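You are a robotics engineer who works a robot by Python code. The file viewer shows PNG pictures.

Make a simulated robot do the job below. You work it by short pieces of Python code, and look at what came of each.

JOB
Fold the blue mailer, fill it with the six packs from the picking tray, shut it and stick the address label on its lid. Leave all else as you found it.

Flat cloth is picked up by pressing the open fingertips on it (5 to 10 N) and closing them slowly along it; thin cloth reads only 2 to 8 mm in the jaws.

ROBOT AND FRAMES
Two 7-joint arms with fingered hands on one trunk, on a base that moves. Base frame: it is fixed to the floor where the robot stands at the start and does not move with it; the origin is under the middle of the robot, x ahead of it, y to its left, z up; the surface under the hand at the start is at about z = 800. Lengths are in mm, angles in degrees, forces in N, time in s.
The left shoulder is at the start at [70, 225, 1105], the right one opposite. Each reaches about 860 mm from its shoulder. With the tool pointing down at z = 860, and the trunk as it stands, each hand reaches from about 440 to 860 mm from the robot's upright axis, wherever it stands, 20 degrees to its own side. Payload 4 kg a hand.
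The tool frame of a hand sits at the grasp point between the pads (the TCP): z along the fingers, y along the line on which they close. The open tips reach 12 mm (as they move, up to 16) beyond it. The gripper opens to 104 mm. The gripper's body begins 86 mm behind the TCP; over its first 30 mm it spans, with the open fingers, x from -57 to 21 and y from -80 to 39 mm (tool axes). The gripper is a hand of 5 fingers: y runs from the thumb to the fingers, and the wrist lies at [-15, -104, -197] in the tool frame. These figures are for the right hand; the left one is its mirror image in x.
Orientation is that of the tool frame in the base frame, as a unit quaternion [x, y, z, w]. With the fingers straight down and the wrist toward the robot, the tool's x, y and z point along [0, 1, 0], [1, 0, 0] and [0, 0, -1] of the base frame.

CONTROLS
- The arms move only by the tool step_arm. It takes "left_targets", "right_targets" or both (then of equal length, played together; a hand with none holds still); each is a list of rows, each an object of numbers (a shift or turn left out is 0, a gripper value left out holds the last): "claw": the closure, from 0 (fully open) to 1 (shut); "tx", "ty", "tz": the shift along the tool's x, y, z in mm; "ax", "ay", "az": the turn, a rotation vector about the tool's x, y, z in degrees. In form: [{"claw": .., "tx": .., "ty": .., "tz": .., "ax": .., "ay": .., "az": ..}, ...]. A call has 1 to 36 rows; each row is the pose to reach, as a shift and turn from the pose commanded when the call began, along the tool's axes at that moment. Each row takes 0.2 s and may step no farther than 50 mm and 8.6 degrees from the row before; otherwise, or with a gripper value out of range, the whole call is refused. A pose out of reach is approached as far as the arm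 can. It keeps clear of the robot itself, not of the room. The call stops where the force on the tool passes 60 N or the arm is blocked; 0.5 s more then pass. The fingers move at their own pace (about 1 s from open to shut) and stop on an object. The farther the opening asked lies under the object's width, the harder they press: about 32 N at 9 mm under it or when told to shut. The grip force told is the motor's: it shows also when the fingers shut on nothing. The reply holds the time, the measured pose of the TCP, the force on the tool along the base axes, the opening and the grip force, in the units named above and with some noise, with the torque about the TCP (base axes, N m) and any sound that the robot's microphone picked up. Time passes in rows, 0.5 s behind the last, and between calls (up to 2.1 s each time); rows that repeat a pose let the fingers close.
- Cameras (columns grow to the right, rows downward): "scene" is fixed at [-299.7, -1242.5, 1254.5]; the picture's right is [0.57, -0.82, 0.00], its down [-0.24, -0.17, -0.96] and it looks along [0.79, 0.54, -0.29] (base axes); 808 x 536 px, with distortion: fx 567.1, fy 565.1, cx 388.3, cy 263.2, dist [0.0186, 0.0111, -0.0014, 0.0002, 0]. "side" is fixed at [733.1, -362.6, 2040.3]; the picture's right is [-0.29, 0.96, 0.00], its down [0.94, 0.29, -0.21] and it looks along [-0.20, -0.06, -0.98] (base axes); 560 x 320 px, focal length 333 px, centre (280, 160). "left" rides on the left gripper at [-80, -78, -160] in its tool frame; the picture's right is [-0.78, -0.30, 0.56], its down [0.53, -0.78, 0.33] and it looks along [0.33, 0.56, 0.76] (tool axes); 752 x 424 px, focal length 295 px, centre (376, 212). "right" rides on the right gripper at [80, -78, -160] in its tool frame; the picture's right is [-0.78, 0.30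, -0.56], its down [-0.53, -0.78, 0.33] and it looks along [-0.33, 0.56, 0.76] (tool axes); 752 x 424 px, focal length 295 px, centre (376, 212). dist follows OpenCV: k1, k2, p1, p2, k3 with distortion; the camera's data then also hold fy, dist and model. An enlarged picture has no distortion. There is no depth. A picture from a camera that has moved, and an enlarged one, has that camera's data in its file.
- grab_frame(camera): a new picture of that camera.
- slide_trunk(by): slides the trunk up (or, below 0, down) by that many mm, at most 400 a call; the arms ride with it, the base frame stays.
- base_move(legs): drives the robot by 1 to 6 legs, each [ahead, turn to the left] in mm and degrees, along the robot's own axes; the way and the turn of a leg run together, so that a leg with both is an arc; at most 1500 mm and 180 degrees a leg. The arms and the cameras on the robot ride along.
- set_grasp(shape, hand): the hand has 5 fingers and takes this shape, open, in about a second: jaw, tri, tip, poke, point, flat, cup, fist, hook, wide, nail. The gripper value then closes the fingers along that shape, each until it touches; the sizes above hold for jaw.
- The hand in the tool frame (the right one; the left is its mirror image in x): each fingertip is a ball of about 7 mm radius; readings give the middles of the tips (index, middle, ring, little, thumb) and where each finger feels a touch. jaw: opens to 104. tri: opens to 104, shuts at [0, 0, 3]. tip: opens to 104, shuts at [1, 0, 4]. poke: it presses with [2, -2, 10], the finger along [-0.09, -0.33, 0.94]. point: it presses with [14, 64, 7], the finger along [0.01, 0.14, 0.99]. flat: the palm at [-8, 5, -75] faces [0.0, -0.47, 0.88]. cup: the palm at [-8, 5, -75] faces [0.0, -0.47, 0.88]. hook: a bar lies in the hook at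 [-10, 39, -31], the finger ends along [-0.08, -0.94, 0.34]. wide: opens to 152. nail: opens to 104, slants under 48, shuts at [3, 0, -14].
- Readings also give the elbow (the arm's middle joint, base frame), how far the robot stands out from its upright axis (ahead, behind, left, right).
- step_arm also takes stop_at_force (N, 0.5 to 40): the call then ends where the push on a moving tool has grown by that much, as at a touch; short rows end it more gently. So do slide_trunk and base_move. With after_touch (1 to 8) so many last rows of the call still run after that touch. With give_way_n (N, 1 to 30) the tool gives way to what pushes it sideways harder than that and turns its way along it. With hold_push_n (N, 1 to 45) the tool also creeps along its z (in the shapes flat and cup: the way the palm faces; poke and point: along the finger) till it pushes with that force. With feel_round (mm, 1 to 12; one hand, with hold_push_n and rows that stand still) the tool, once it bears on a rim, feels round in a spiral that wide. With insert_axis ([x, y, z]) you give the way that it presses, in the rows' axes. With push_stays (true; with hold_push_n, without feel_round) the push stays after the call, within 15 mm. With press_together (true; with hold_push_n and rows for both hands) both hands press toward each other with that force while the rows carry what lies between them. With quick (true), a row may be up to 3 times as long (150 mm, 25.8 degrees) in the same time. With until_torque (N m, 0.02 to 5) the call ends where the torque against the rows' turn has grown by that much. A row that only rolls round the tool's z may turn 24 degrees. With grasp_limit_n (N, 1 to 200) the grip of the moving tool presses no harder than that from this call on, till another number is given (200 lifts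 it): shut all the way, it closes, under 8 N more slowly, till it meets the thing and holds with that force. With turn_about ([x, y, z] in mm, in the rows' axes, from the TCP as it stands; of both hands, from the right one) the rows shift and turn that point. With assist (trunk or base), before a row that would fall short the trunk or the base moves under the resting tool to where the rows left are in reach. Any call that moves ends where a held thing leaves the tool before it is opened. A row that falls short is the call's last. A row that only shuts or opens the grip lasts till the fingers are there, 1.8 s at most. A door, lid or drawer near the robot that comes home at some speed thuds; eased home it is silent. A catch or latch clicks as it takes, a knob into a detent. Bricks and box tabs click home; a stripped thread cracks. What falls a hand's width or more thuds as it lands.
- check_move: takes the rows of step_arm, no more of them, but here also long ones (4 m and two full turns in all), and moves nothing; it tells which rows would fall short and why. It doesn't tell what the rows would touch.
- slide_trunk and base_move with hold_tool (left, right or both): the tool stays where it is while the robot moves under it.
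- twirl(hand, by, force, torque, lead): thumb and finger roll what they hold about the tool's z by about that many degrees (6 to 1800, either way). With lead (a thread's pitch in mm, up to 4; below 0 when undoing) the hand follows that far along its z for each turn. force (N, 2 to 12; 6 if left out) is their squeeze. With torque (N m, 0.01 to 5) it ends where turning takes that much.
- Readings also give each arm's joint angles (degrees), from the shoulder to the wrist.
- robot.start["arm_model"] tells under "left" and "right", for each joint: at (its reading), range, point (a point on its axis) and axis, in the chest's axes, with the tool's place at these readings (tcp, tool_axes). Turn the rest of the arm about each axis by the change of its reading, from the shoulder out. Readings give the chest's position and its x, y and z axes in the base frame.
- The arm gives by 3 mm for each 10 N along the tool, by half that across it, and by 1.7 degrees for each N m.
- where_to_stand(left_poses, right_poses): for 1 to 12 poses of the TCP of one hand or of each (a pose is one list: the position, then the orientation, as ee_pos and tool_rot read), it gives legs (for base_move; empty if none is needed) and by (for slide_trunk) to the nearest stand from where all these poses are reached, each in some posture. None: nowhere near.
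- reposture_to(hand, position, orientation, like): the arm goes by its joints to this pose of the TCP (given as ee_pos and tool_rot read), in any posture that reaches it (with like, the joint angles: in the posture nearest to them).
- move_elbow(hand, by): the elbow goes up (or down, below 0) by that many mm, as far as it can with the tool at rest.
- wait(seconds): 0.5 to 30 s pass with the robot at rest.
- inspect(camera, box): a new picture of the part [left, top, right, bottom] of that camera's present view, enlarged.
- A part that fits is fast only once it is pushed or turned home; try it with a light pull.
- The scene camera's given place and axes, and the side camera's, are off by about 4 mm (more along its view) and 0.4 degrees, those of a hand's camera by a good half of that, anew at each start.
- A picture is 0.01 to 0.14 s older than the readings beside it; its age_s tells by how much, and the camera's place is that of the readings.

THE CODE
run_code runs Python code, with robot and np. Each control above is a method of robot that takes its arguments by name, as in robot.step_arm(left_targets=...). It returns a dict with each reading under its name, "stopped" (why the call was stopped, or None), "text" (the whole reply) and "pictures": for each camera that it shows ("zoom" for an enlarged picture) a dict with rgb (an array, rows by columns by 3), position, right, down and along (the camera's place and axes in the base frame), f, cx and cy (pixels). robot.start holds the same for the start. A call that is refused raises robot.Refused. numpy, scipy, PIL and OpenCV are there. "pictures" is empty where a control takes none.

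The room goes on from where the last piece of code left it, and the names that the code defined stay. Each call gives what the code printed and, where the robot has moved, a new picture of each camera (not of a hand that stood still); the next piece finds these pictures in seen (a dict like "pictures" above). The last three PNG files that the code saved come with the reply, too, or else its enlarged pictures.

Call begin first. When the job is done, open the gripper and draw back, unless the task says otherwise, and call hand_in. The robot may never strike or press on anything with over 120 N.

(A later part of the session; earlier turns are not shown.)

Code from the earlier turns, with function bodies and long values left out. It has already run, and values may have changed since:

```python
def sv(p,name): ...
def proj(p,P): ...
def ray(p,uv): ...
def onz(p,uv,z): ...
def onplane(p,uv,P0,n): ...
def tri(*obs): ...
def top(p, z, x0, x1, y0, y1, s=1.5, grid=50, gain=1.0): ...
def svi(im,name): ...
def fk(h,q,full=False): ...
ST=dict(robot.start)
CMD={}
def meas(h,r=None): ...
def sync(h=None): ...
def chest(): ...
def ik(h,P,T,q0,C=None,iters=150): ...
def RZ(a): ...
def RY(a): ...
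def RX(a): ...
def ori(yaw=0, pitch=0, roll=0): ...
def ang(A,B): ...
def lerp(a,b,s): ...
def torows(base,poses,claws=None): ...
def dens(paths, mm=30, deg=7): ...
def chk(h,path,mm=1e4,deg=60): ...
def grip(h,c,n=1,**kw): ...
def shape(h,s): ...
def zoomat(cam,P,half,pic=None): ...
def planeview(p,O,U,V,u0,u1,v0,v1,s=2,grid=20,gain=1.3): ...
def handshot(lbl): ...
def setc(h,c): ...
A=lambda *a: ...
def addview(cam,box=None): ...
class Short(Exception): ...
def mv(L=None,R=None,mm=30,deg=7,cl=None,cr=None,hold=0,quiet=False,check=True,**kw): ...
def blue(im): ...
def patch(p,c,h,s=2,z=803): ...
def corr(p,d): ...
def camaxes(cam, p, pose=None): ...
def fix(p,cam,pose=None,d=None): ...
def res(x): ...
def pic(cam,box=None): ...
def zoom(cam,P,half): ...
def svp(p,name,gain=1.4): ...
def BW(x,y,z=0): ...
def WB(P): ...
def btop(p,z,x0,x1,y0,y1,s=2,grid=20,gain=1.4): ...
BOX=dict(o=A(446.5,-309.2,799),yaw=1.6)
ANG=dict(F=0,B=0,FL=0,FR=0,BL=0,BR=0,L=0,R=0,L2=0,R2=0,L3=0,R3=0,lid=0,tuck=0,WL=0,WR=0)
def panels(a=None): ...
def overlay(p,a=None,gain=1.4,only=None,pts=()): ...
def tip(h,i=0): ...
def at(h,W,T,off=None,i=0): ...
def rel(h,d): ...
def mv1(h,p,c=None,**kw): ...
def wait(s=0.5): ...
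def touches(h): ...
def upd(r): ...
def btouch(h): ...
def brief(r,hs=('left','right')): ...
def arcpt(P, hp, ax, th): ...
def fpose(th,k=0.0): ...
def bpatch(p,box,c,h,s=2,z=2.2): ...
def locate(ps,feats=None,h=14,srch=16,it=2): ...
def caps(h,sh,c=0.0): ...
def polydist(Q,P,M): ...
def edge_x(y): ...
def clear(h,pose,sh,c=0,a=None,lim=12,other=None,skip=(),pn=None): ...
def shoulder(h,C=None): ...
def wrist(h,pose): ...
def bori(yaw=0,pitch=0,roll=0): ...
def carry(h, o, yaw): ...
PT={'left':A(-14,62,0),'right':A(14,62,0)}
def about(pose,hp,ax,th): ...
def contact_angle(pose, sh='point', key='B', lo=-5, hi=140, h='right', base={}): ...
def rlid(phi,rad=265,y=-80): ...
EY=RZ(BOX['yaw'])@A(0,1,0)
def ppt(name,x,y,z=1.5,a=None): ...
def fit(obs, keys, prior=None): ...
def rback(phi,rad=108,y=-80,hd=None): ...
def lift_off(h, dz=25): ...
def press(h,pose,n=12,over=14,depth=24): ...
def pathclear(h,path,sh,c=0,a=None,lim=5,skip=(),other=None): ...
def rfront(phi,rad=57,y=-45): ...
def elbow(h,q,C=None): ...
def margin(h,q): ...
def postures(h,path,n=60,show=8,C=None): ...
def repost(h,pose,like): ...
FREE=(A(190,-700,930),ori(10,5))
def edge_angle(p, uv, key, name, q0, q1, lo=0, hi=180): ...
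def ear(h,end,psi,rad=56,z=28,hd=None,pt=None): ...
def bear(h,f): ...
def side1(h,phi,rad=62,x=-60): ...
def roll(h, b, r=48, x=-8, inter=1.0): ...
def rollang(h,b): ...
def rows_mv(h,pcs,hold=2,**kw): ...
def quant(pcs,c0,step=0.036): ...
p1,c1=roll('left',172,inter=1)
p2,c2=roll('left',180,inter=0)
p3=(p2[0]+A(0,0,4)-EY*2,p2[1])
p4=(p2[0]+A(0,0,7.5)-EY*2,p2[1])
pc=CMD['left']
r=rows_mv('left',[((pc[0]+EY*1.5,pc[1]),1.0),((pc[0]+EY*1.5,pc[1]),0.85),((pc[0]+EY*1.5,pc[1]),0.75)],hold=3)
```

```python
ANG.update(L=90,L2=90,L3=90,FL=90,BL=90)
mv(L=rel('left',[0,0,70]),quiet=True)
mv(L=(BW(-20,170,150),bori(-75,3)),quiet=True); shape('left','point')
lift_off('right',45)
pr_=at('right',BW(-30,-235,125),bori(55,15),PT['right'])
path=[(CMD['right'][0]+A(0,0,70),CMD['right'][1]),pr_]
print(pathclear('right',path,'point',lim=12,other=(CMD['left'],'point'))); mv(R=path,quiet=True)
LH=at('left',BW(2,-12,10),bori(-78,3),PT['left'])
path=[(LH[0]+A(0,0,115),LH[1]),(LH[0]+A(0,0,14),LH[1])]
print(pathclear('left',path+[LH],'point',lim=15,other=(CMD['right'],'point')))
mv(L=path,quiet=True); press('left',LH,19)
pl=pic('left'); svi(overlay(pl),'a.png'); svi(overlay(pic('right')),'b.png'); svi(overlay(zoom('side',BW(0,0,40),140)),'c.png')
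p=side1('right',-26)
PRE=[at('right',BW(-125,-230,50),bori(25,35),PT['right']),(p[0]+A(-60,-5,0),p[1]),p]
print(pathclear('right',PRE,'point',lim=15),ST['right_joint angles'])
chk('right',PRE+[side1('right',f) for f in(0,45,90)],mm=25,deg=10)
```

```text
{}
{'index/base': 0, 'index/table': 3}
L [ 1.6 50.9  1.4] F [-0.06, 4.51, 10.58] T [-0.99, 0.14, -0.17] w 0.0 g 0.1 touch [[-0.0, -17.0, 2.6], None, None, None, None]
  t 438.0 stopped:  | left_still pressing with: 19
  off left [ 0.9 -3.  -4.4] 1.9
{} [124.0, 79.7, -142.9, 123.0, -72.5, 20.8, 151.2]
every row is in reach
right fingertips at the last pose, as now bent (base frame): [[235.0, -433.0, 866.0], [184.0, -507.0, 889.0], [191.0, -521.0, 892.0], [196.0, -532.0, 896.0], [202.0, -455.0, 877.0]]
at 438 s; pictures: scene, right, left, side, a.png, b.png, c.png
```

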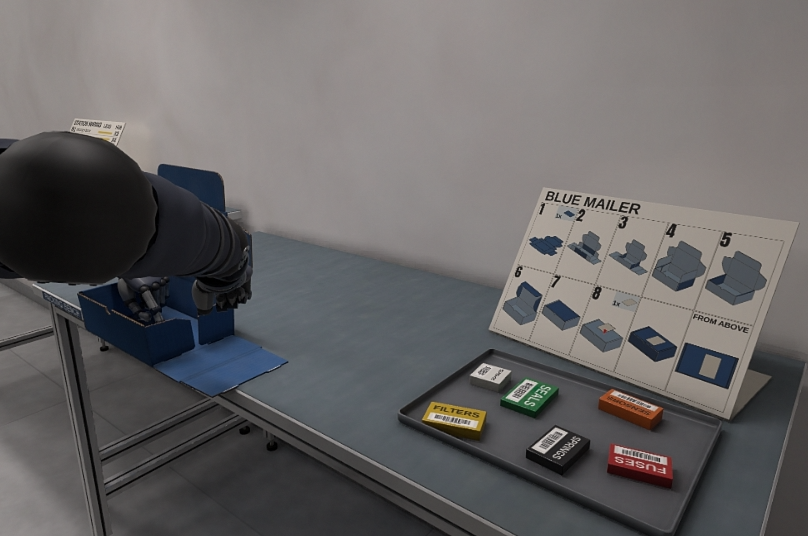

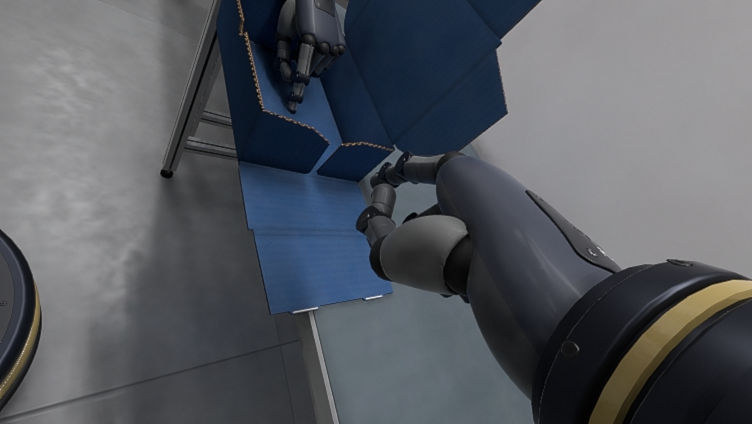

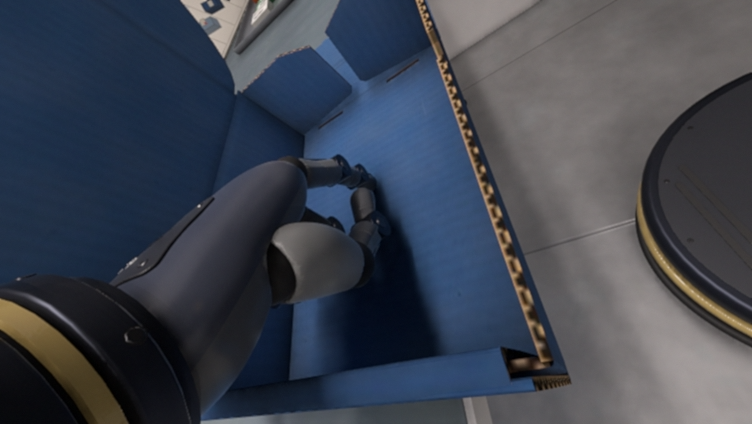

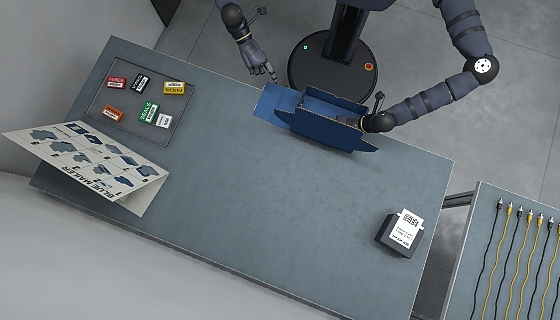

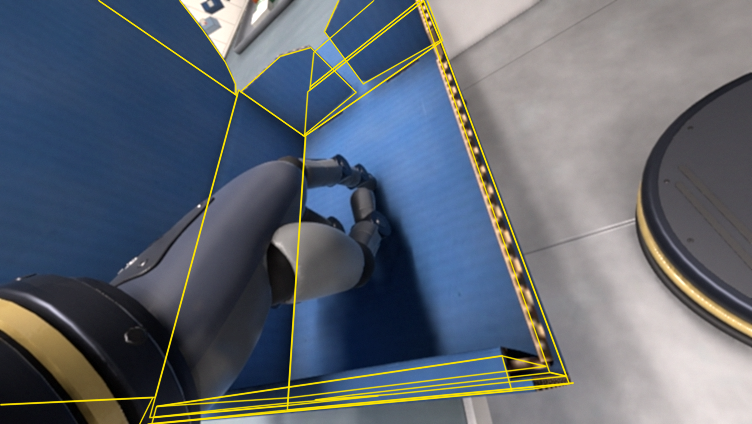

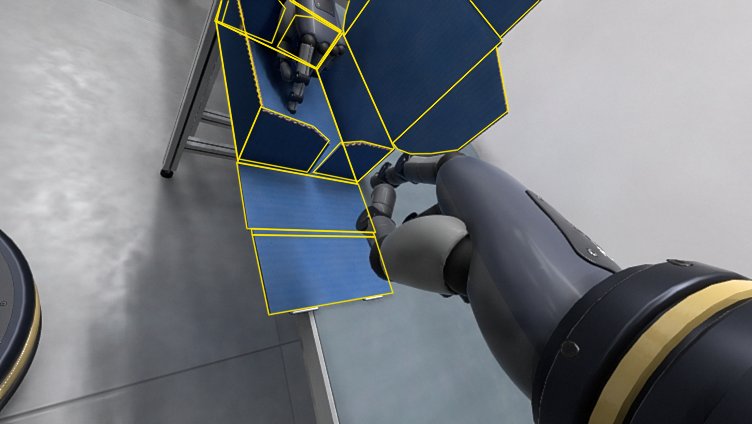

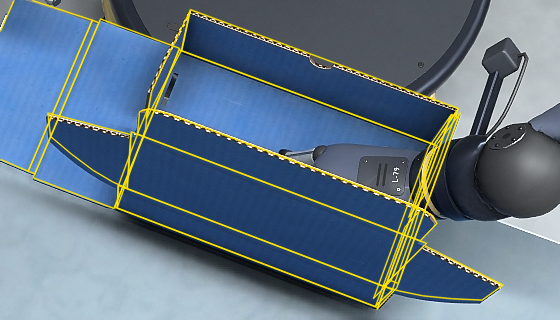

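```python
mv(R=PRE,mm=25)
for f0,f1 in((-26,40),(40,80),(80,92)):
    mv(R=[side1('right',f) for f in np.linspace(f0,f1,10)[1:]],hold=2); print(btouch('left'))
svi(overlay(pic('left'),{'R':90}),'a.png')
mv(R=[side1('right',f) for f in np.linspace(92,35,10)[1:]],hold=2)
ANG.update(R=60)
svi(overlay(pic('right')),'c.png')
p,c=roll('right',-48)
PRE=[(CMD['right'][0]+A(-20,-70,30),CMD['right'][1]),(p[0]+A(-30,-50,10),bori(70,25)),p]
print(pathclear('right',PRE,'jaw',0.47,lim=15),ST['right_joint angles'])
chk('right',PRE+[roll('right',b)[0] for b in(-20,0,45,90,135,180)],mm=30,deg=10)
```

```text
resync right [-4.   3.2  3.4]
R [-100.3 -198.6  -72.6] F [-7.2, 3.8, 17.7] T [0.13, -1.05, 0.22] w 0.1 g 0.1 touch [[-64.0, -171.4, 0.6], None, None, None, None]
  t 444.3 stopped:  | left_still pressing with: 19
  off right [-4.2  1.   8.7] 1.9
R [ -88.8 -210.1   -5.6] F [0.03, 0.14, -0.12] T [0.03, 0.01, -0.02] w 0.1 g 0.0 touch None
  t 448.0 stopped:  | left_still pressing with: 19
  off right [ 2.5  2.7 -1.1] 0.3
[[-2.3, -16.9, 1.8], None, None, None, None]
R [ -70.1 -191.5   30.5] F [-0.05, -0.09, -0.17] T [0.03, -0.01, -0.02] w 96.1 g 0.0 touch None
  t 450.4 stopped:  | left_still pressing with: 19
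[[-1.4, -17.9, 2.6], None, None, None, None]
R [ -63.8 -180.8   36.2] F [-0.18, -0.45, 0.18] T [0.01, 0.01, -0.04] w 96.1 g 0.2 touch [[-31.2, -122.1, 58.9], None, None, None, None]
  t 453.1 stopped:  | left_still pressing with: 19
[[-1.4, -16.4, 2.3], None, None, None, None]
R [ -90.3 -214.7  -11.9] F [-0.21, -0.24, -0.41] T [0.03, 0.0, 0.01] w 0.0 g 0.0 touch None
  t 455.8 stopped:  | left_still pressing with: 19
  off right [ 2.8 -1.  -1.5] 0.2
{} [-29.9, 9.2, 0.4, 125.6, -129.6, 24.5, 136.8]
every row is in reach
right fingertips at the last pose, as now bent (base frame): [[259.0, -361.0, 828.0], [277.0, -424.0, 895.0], [292.0, -427.0, 899.0], [304.0, -428.0, 904.0], [252.0, -389.0, 859.0]]
at 456 s; pictures: scene, right, left, side, a.png, c.png
```

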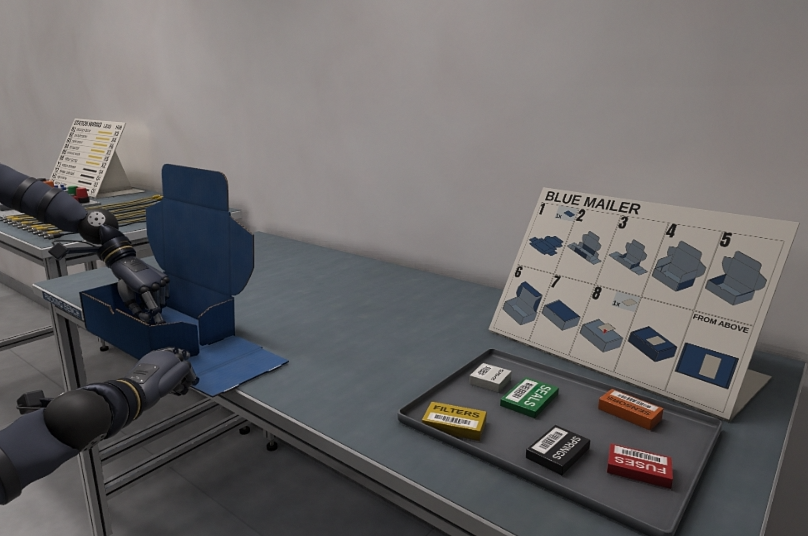

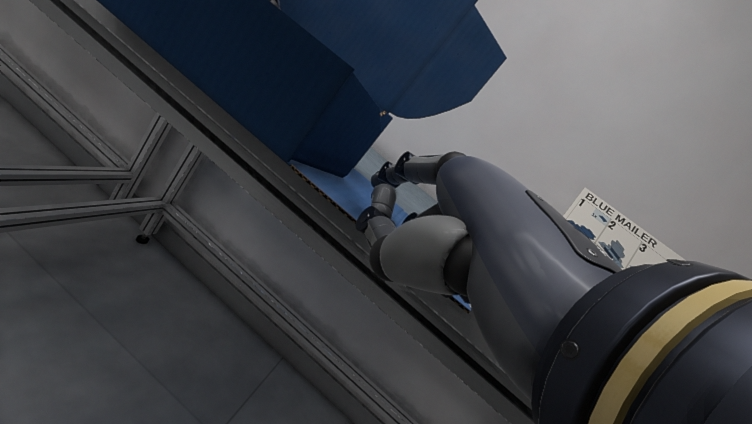

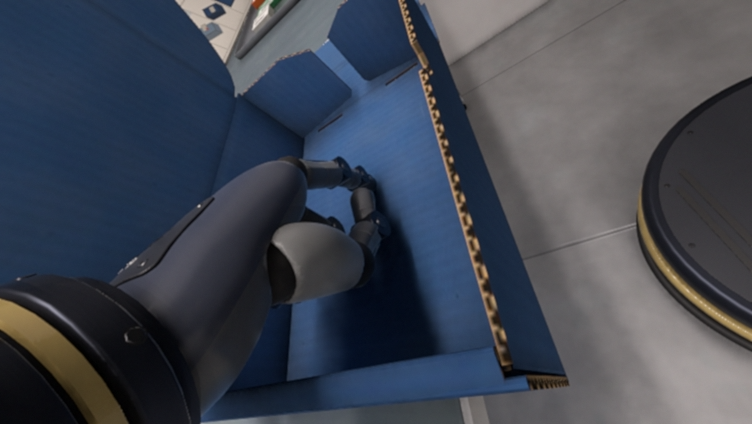

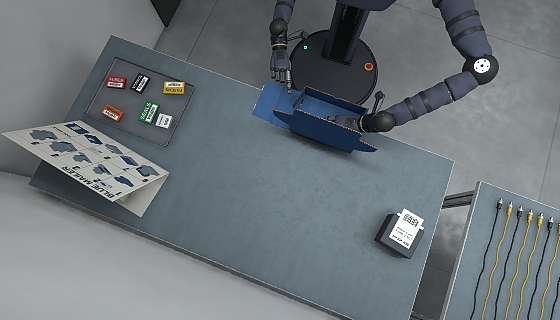

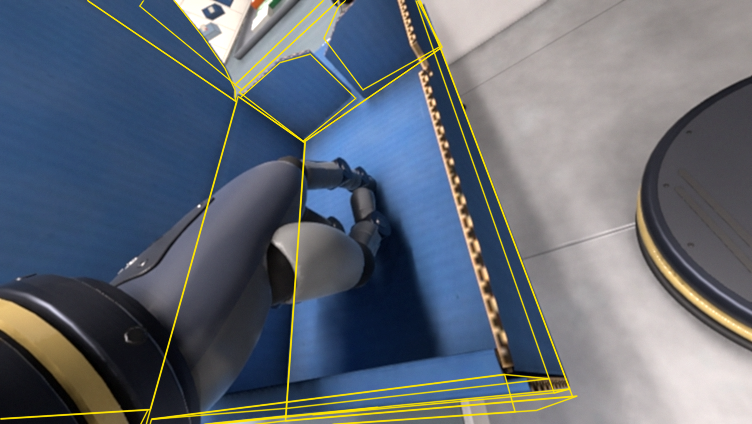

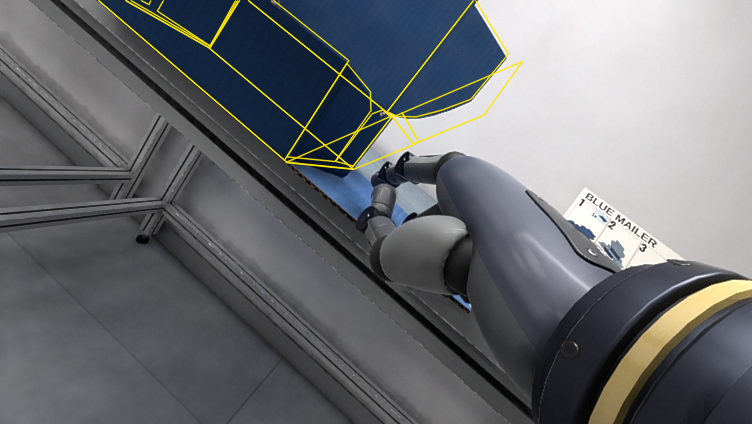

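```python
ANG.update(R=0,F=90,B=86)
mv(R=rel('right',[-75,-10,0]),hold=2,stop_at_force=4)
pl=pic('left'); pr=pic('right'); ps=zoom('side',BW(0,-100,20),140); pc=pic('scene',[20,140,380,440])
svi(overlay(ps),'a.png'); svi(overlay(pc),'b.png'); svi(overlay(pr),'c.png'); print(ST['right_joint angles'],ST['right_elbow'])
```

```text
R [-164.4 -230.5  -11.7] F [0.2, -0.19, 0.31] T [-0.03, 0.03, -0.03] w 0.0 g 0.1 touch None
  t 459.4 stopped:  | left_still pressing with: 19
  off right [ 2.7 -0.4 -1.3] 0.1
[-45.5, 19.4, -1.4, 131.4, -119.6, 10.3, 130.9] [-386.8, -667.5, 920.3]
at 459 s; pictures: scene, right, left, side, a.png, b.png, c.png
```

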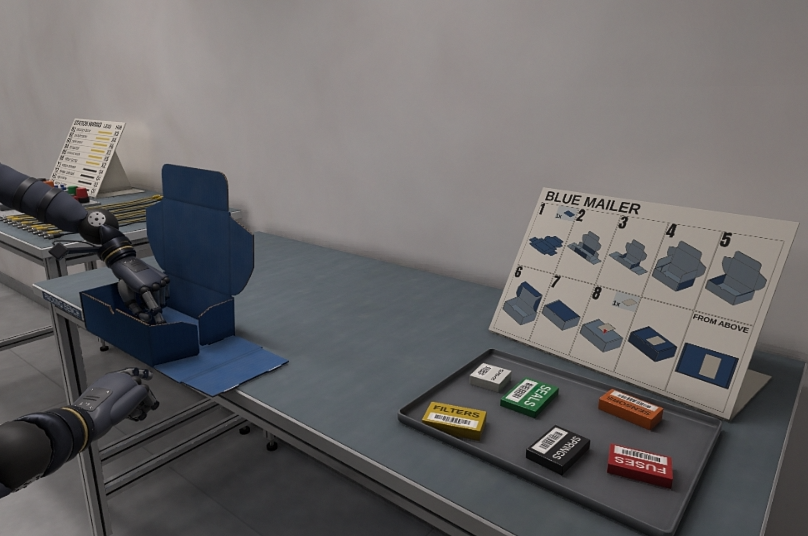

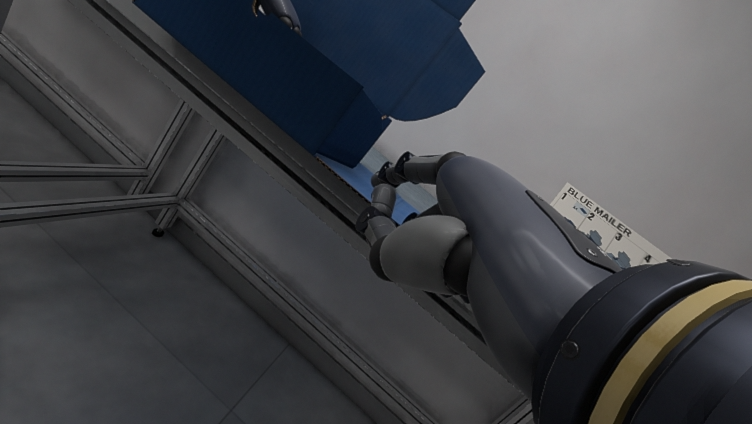

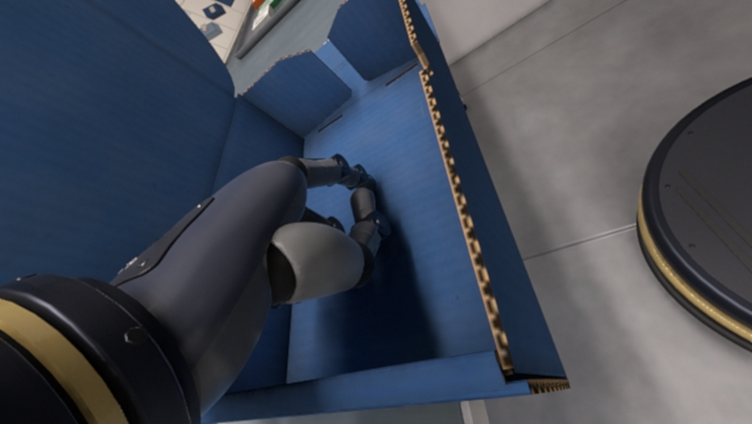

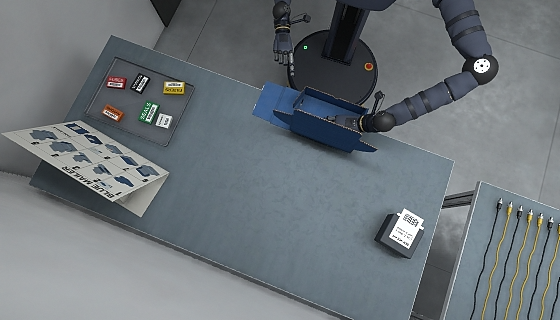

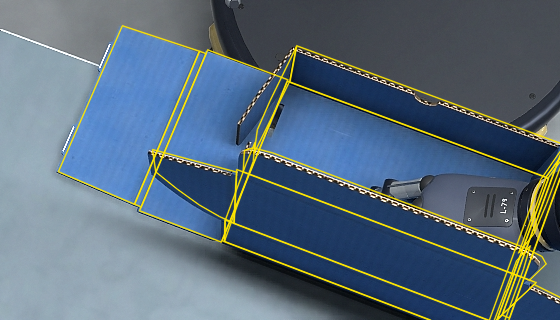

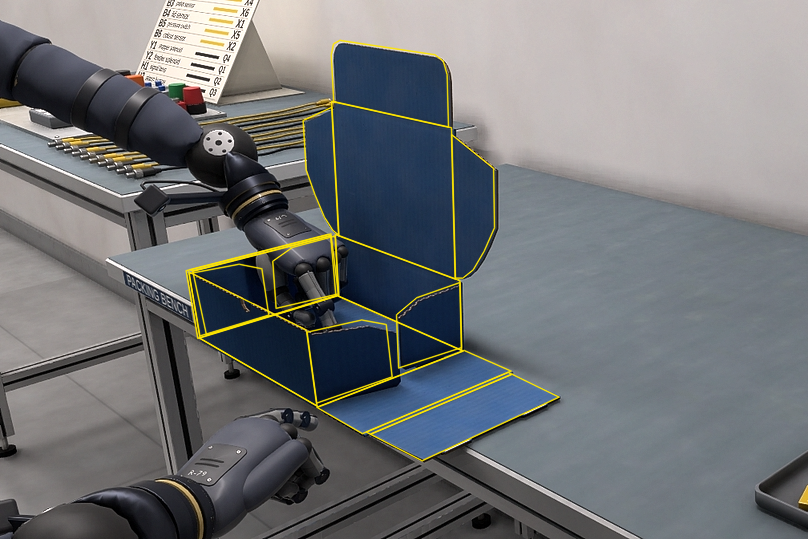

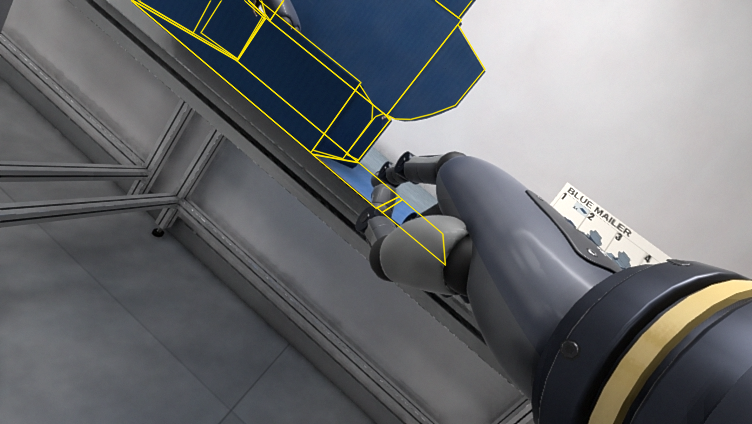

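```python
ANG.update(FR=75,F=91)
mv(R=rel('right',[-30,-140,40]),mm=20,hold=2,stop_at_force=5)
repost('right',FREE,[47,93,-64,128,54,-39,41])
p=ear('right','F',50)
path=[at('right',BW(-50,-290,70),bori(45,12),PT['right']),p]
print(pathclear('right',path,'point',lim=12))
mv(R=path[0],mm=20,hold=2); print(ST['right_joint angles'])
mv(R=path[1],mm=15,hold=1,stop_at_force=4)
mv(R=[ear('right','F',f) for f in np.linspace(50,126,12)[1:]],hold=2); print(btouch('left'))
mv(R=[ear('right','F',f) for f in np.linspace(126,55,9)[1:]],hold=2); print(ST['right_joint angles'])
ANG.update(FR=87)
svi(overlay(zoom('side',BW(0,-100,20),140)),'a.png'); svi(overlay(pic('left')),'b.png')
```

```text
R [-183.  -371.8   26.7] F [-0.06, -0.07, 0.2] T [-0.02, 0.01, 0.03] w 0.0 g 0.1 touch None
  t 466.5 stopped:  | left_still pressing with: 19
  off right [ 2.2  0.3 -2.9] 0.1
R [ -58.5 -403.1  129.9] F [0.8, 0.6, 0.4] T [0.04, 0.0, -0.04] w 0.0 g 0.1 touch None
  t 470.5 stopped:  | left_still pressing with: 19
[28.5, 96.9, -40.1, 129.8, 62.1, -40.8, 38.3] [-184.2, -890.0, 1183.4]
{}
R [ -84.6 -343.5   57.1] F [-0.25, 0.13, -0.27] T [0.02, 0.01, -0.01] w 0.0 g 0.2 touch None
  t 472.3 stopped:  | left_still pressing with: 19
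[19.0, 91.3, -45.9, 124.6, 86.8, -18.7, -14.3]
R [ -73.5 -219.7   15.7] F [0.7, -0.3, 0.1] T [0.04, -0.01, 0.01] w 0.0 g 0.0 touch None
  t 478.0 stopped:  | left_still pressing with: 19
  off right [-1.6  2.2  0.6] 0.2
R [ -18.7 -157.    14.1] F [0.35, -1.02, 0.26] T [-0.02, 0.01, -0.01] w 96.2 g 0.0 touch [[-38.0, -90.2, 22.6], None, None, None, None]
  t 481.1 stopped:  | left_still pressing with: 19
[[-1.6, -21.1, 2.7], None, None, None, None]
R [ -68.4 -216.    13.9] F [-0.27, -0.1, -0.16] T [0.0, 0.0, 0.02] w 96.2 g 0.0 touch None
  t 483.5 stopped:  | left_still pressing with: 19
  off right [-2.5  3.8 -1.2] 0.2
[27.1, 63.7, -50.5, 122.1, 60.2, -37.3, -0.6]
at 484 s; pictures: scene, right, side, a.png, b.png
```

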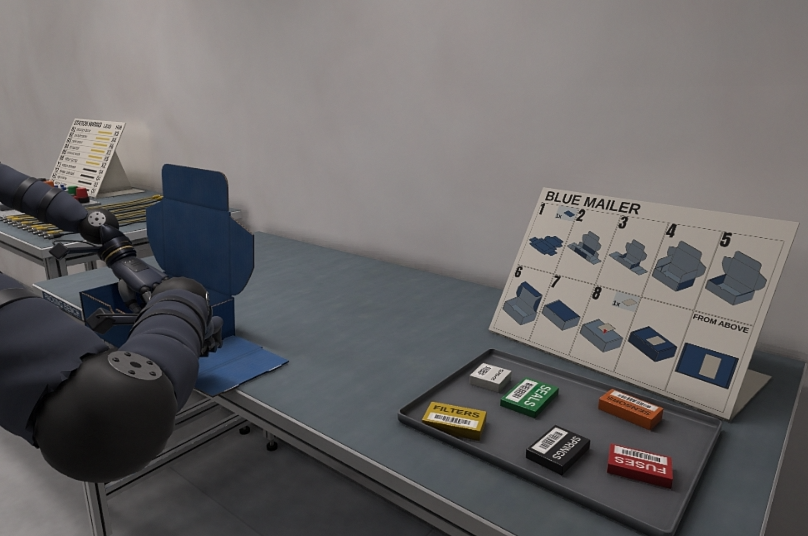

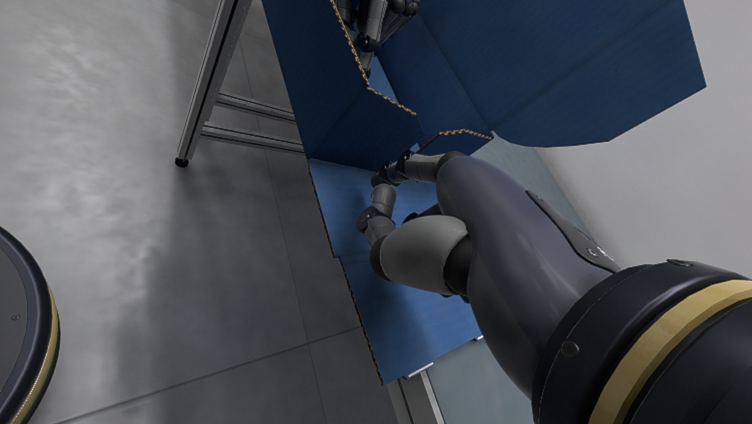

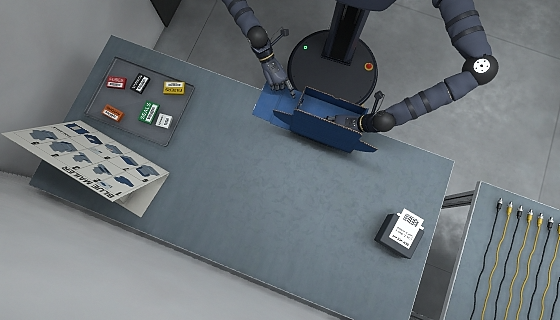

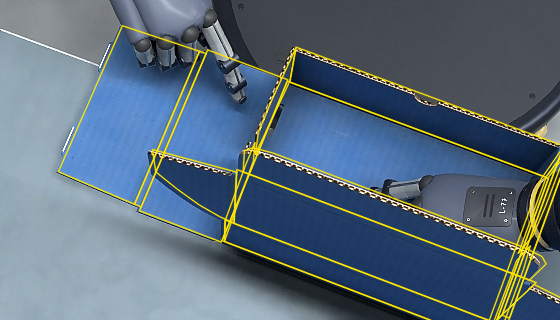

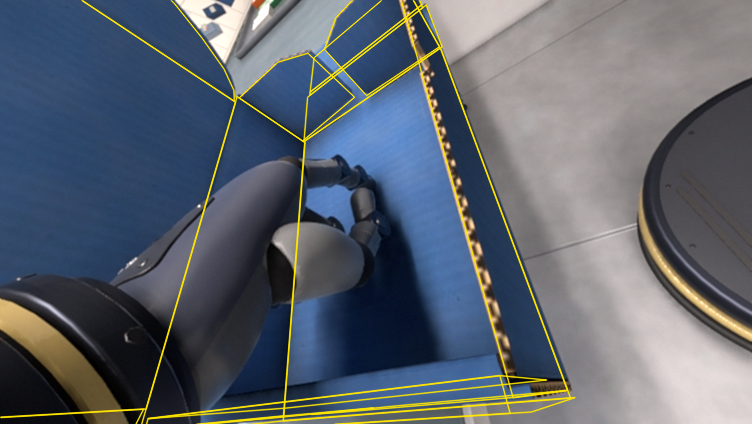

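```python
p=side1('right',-26)
W=[at('right',BW(-145,-205,40),bori(25,22),PT['right']),at('right',BW(-145,-185,-35),bori(15,42),PT['right']),(p[0]+A(-55,0,0),p[1]),p]
print(pathclear('right',W,'point',lim=15))
for w in W[:3]:
    mv(R=w,mm=15,deg=5,hold=2); print(WB(tip('right')).round(1),ST['right_joint angles'])
assert WB(tip('right'))[2]<-25
r=mv(R=p,mm=10,hold=1,stop_at_force=3); assert not r['stopped']
mv(R=[side1('right',f) for f in np.linspace(-26,40,10)[1:]],hold=2); assert btouch('right')
for f0,f1 in((40,80),(80,92)):
    mv(R=[side1('right',f) for f in np.linspace(f0,f1,10)[1:]],hold=2); print(btouch('left'))
svi(overlay(pic('left'),{'R':90}),'a.png')
mv(R=[side1('right',f) for f in np.linspace(92,35,10)[1:]],hold=2)
ANG.update(R=60)
svi(overlay(pic('right')),'c.png')
p,c=roll('right',-48)
PRE=[(CMD['right'][0]+A(-20,-70,30),CMD['right'][1]),(p[0]+A(-30,-50,10),bori(70,25)),p]
print(pathclear('right',PRE,'jaw',0.47,lim=15),ST['right_joint angles'])
chk('right',PRE+[roll('right',b)[0] for b in(-20,0,45,90,135,180)],mm=30,deg=10)
```

```text
{}
  resync right [-2.5  3.8 -1.2]
Traceback (most recent call last):
  File "code71", line 6, in <module>
    mv(R=w,mm=15,deg=5,hold=2); print(WB(tip('right')).round(1),ST['right_joint angles'])
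    ~~^^^^^^^^^^^^^^^^^^^^^^^^
  File "code12", line 23, in mv
    if 'every row is in reach' not in t: raise Short('not moved (row offset %d): '%i+t)
                                         ^^^^^^^^^^^^^^^^^^^^^^^^^^^^^^^^^^^^^^^^^^^^^^
Short: not moved (row offset 0): right hand would fall short: row 8, 9, 10, 11 (row 8: joint 4 at its end (1 is at the shoulder); short by 12.0 mm and 3.0 degrees; the last pose is in reach with the trunk moved by 50.0 mm; with assist the robot looks for a place from which the rows are in reach)
right fingertips at the last pose, as now bent (base frame): [[123.0, -499.0, 842.0], [51.0, -551.0, 870.0], [53.0, -566.0, 873.0], [54.0, -578.0, 877.0], [85.0, -508.0, 855.0]]
at 484 s; pictures: scene, side
```

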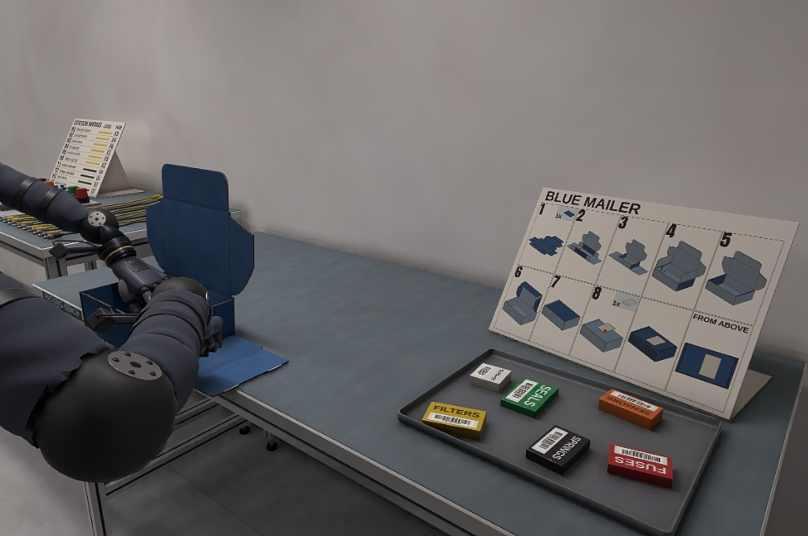

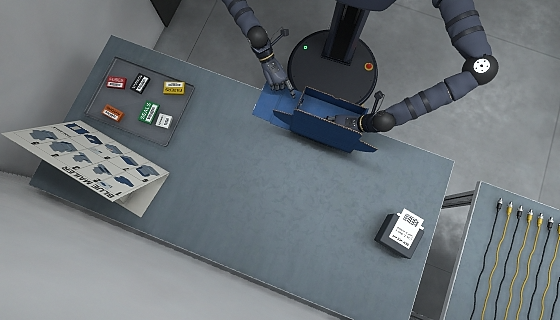

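```python
p=side1('right',-26)
W=[at('right',BW(-125,-195,38),bori(42,33),PT['right']),at('right',BW(-135,-182,-35),bori(22,48),PT['right']),(p[0]+A(-55,0,0),p[1]),p]
print(pathclear('right',W,'point',lim=15))
chk('right',W+[side1('right',f) for f in(0,45,90)],mm=25,deg=10)
for w in W[:3]:
    mv(R=w,mm=15,deg=5,hold=2); print(WB(tip('right')).round(1),ST['right_joint angles'])
assert WB(tip('right'))[2]<-25
r=mv(R=p,mm=10,hold=1,stop_at_force=3); assert not r['stopped']
mv(R=[side1('right',f) for f in np.linspace(-26,40,10)[1:]],hold=2); assert btouch('right')
for f0,f1 in((40,80),(80,92)):
    mv(R=[side1('right',f) for f in np.linspace(f0,f1,10)[1:]],hold=2); print(btouch('left'))
svi(overlay(pic('left'),{'R':90}),'a.png')
mv(R=[side1('right',f) for f in np.linspace(92,35,10)[1:]],hold=2)
ANG.update(R=60)
svi(overlay(pic('right')),'c.png')
p,c=roll('right',-48)
PRE=[(CMD['right'][0]+A(-20,-70,30),CMD['right'][1]),(p[0]+A(-30,-50,10),bori(70,25)),p]
print(pathclear('right',PRE,'jaw',0.47,lim=15),ST['right_joint angles'])
chk('right',PRE+[roll('right',b)[0] for b in(-20,0,45,90,135,180)],mm=30,deg=10)
```

```text
{}
every row is in reach
right fingertips at the last pose, as now bent (base frame): [[239.0, -438.0, 866.0], [187.0, -513.0, 889.0], [194.0, -526.0, 892.0], [200.0, -537.0, 896.0], [206.0, -460.0, 877.0]]
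R [-154.  -243.4    4.7] F [-0.15, -0.43, 0.2] T [-0.01, -0.01, -0.01] w 96.2 g 0.0 touch None
  t 485.5 stopped:  | left_still pressing with: 19
  off right [-0.  -3.2  0.5] 0.2
[-124.5 -198.1   38.9] [-36.8, 60.1, -9.4, 132.1, 10.2, -5.9, 28.2]
R [-168.3 -211.4  -79.4] F [-0.38, 0.26, -0.25] T [0.01, 0.01, 0.01] w 96.2 g 0.0 touch None
  t 487.3 stopped:  | left_still pressing with: 19
[-135.1 -183.   -32.7] [-42.0, 16.2, -9.1, 112.9, -5.3, 16.6, 10.9]
R [-150.5 -204.7  -79.5] F [-0.11, -0.18, 0.09] T [-0.02, -0.02, 0.0] w 96.2 g 0.0 touch None
  t 488.5 stopped:  | left_still pressing with: 19
[-114.3 -182.8  -31.5] [-41.3, 2.2, -6.4, 111.1, -7.3, 17.2, 4.2]
R [ -96.3 -203.5  -79.6] F [0.3, -0.8, -0.2] T [0.0, 0.0, 0.01] w 96.2 g 0.0 touch None
  t 491.3 stopped:  | left_still pressing with: 19
  off right [-0.6 -4.2  1.7] 0.4
  resync right [-0.6 -4.2  1.7]
R [ -90.1 -210.5   -5.4] F [-0.52, -1.19, -0.84] T [0.13, 0.0, -0.02] w 0.0 g 0.2 touch [[-78.8, -185.9, 64.6], None, None, None, None]
  t 493.9 stopped:  | left_still pressing with: 19
  off right [ 1.2  2.4 -0.9] 0.6
R [ -68.9 -190.1   30.2] F [-0.37, -1.76, -0.18] T [-0.03, -0.01, -0.07] w 0.0 g 0.0 touch [[-33.6, -134.3, 57.3], None, None, None, None]
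  t 496.2 stopped:  | left_still pressing with: 19
  off right [ 2.   1.6 -1.9] 0.3
[[0.2, -20.2, 2.5], None, None, None, None]
R [ -62.8 -183.9   38.3] F [-2.94, -10.48, 2.54] T [0.4, -0.16, -0.29] w 96.2 g 0.1 touch [[-31.3, -129.1, 59.4], None, None, None, None]
  t 498.9 stopped:  | left_still pressing with: 19
  off right [ 1.8 -2.1  0.7] 0.7
[[-0.1, -20.5, 3.0], None, None, None, None]
R [ -91.  -210.5  -11.7] F [-0.13, -0.02, 0.16] T [-0.01, -0.01, 0.04] w 0.2 g 0.1 touch None
  t 501.5 stopped:  | left_still pressing with: 19
  off right [ 2.5  3.3 -1.3] 0.4
{} [-27.4, 30.2, -12.9, 125.8, 0.3, -13.9, 19.8]
every row is in reach
right fingertips at the last pose, as now bent (base frame): [[258.0, -359.0, 829.0], [277.0, -422.0, 896.0], [292.0, -425.0, 900.0], [304.0, -426.0, 905.0], [252.0, -387.0, 860.0]]
at 502 s; pictures: scene, right, left, side, a.png, c.png
```

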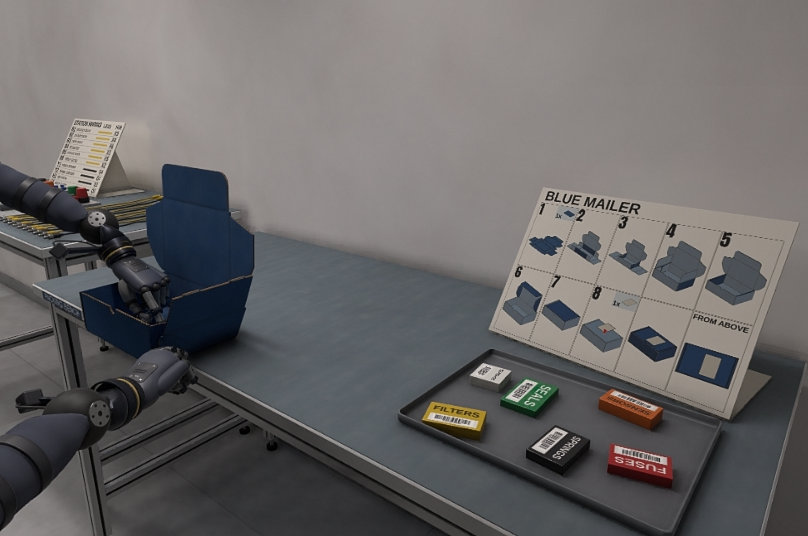

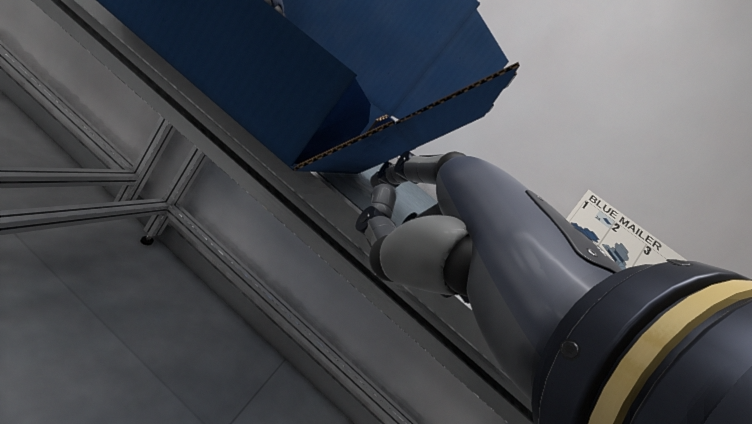

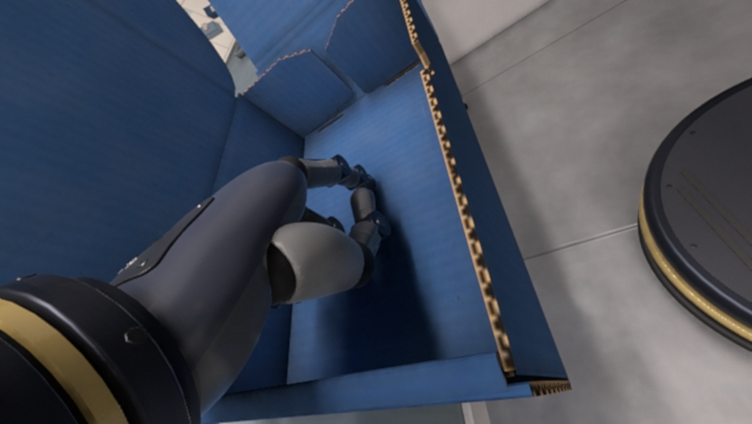

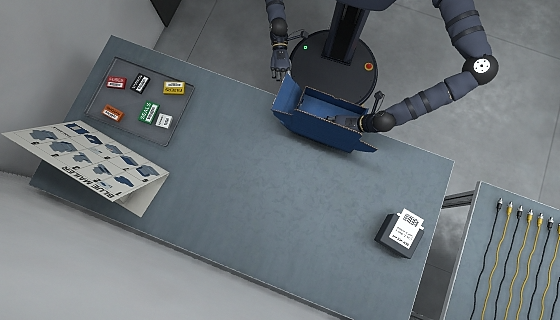

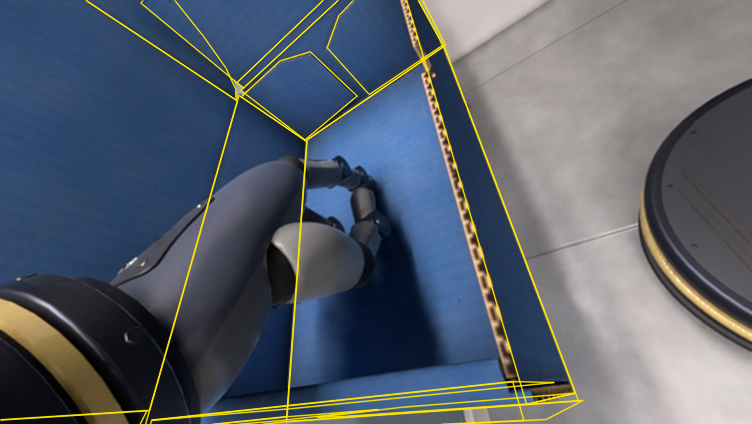

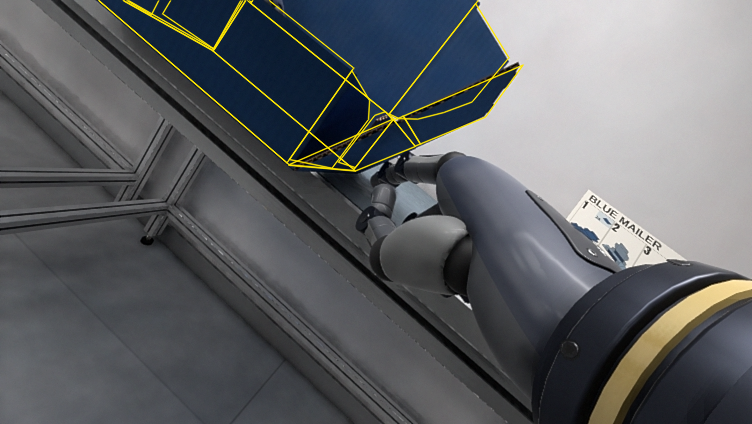

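```python
wait(1)
z1=zoom('side',BW(-50,-110,60),70); z2=zoom('side',BW(-50,110,60),70); z3=zoom('scene',BW(-40,-110,50),90)
svi(np.vstack([np.hstack([overlay(z1),overlay(z1,only=['x'])]),np.hstack([overlay(z2),overlay(z2,only=['x'])])]),'a.png'); svi(overlay(z3),'b.png')
print(btouch('left'),ST['left_mean force'],ST['chest position'])
```

```text
[[-1.6, -21.0, 2.5], None, None, None, None] [-1.72, 1.82, 18.76] [-241.9, -334.6, 1153.5]
at 503 s; pictures: scene, side, a.png, b.png
```

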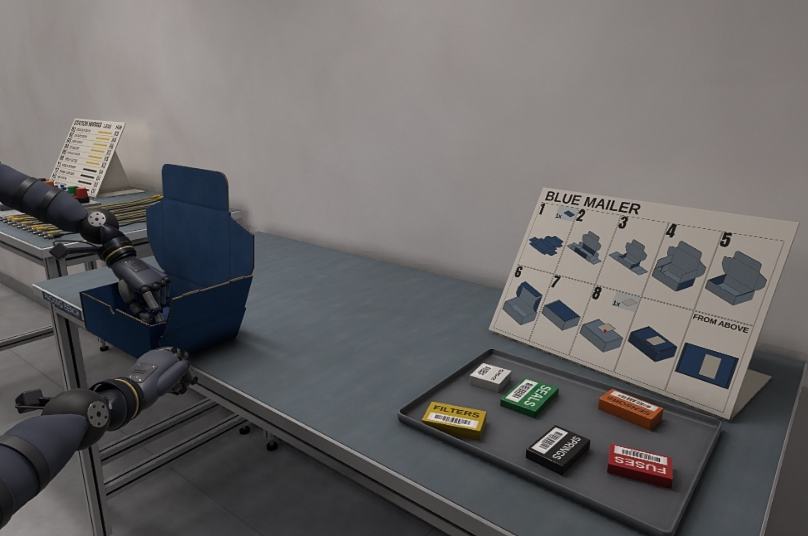

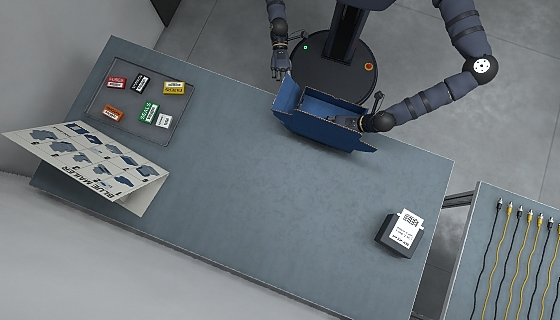

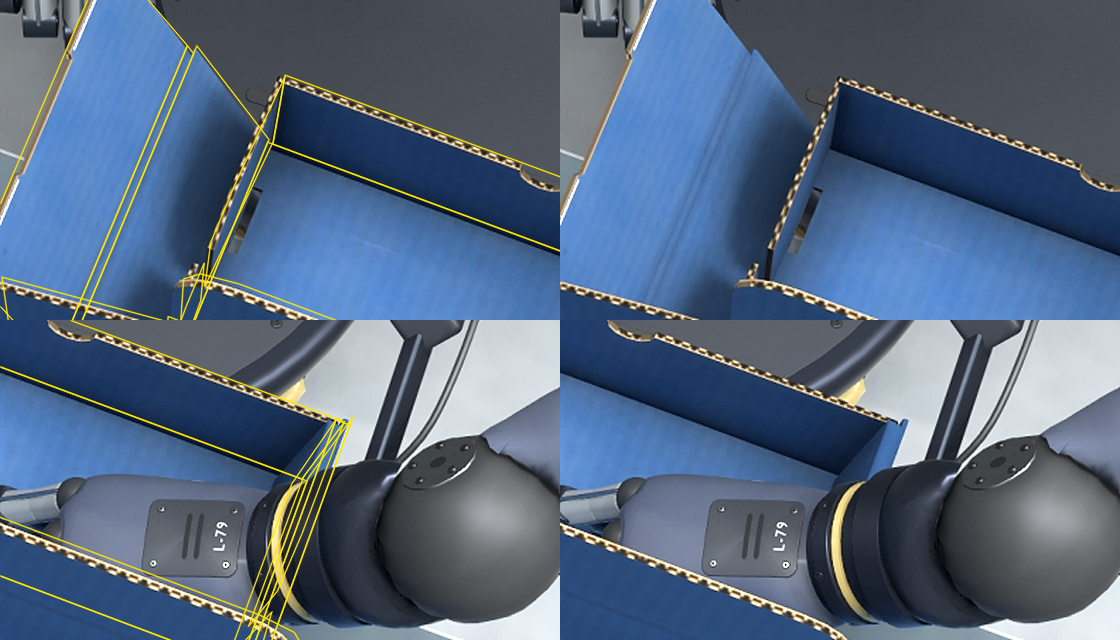

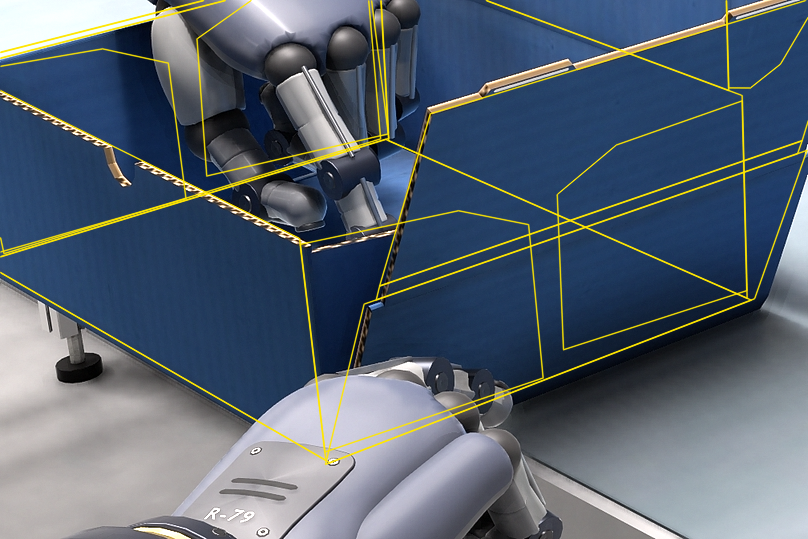

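```python
BOX['o']=BW(1.3,-1.6,0); ANG.update(F=90.5)
p,c=roll('right',-48)
PRE=[(CMD['right'][0]+A(-20,-70,30),CMD['right'][1]),(p[0]+A(-30,-50,10),bori(70,25)),p]
mv(R=PRE[0],mm=15,hold=2); shape('right','jaw'); setc('right',0.47)
mv(R=PRE[1],mm=15,deg=4,hold=2); print(ST['right_joint angles'],ST['right_elbow'])
mv(R=PRE[2],mm=15,deg=4,hold=2); print(ST['right_joint angles'],ST['right_elbow'])
rows_mv('right',[roll('right',b) for b in np.arange(-44,0.1,4)]); assert btouch('right')
rows_mv('right',[roll('right',b) for b in np.arange(6,60.1,6)]); print(btouch('left'))
rows_mv('right',[roll('right',b) for b in np.arange(65,90.1,5)]); print(btouch('left'))
svp(zoom('side',BW(-20,-100,60),110),'b.png'); svp(pic('right'),'c.png',1.8)
```

```text
R [-107.4 -279.8   20.1] F [0.01, -0.2, -0.23] T [-0.01, 0.01, -0.02] w 0.2 g 0.1 touch None
  t 504.2 stopped:  | left_still pressing with: 19
  off right [1.5 3.9 0.5] 0.2
R [ -32.  -313.8   82.9] F [0.0, -0.28, -0.03] T [0.0, 0.01, 0.03] w 55.3 g 0.0 touch None
  t 509.9 stopped:  | left_still pressing with: 19
[46.9, 77.5, -64.7, 102.4, -38.2, 41.5, 99.9] [-115.0, -881.8, 1099.6]
R [  -6.5 -261.    71.5] F [0.06, 0.26, 0.26] T [0.02, -0.02, 0.0] w 55.3 g 0.1 touch None
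  t 511.4 stopped:  | left_still pressing with: 19
[54.6, 59.8, -65.9, 86.0, -43.8, 62.5, 95.4] [-29.8, -838.4, 1055.6]
R [  -5.5 -163.8  124. ] F [-0.32, -0.85, -0.42] T [0.02, 0.02, -0.01] w 55.0 g 0.1 touch [None, [5.2, -116.6, 150.6], None, None, None]
  t 514.2 stopped:  | left_still pressing with: 19
   off [2.7 2.8 0.7] 0.2
R [  -7.9 -114.3  106.7] F [-0.43, -1.55, 1.4] T [0.05, 0.01, 0.0] w 56.7 g 0.0 touch [[-16.6, -73.5, 112.2], None, None, None, None]
  t 517.0 stopped:  | left_still pressing with: 19
   off [0.4 3.1 0.5] 0.3
[[-2.2, -19.2, 2.8], None, None, None, None]
R [  -6.6 -103.4   81.9] F [-0.09, -2.12, 2.43] T [0.01, -0.02, 0.04] w 55.9 g 0.1 touch [None, [3.9, -66.2, 85.6], None, None, [-6.8, -127.6, 63.8]]
  t 518.8 stopped:  | left_still pressing with: 19
   off [ 1.5  1.7 -0.5] 0.2
[[-2.1, -18.4, 2.4], None, None, None, None]
at 519 s; pictures: scene, right, left, side, b.png, c.png
```

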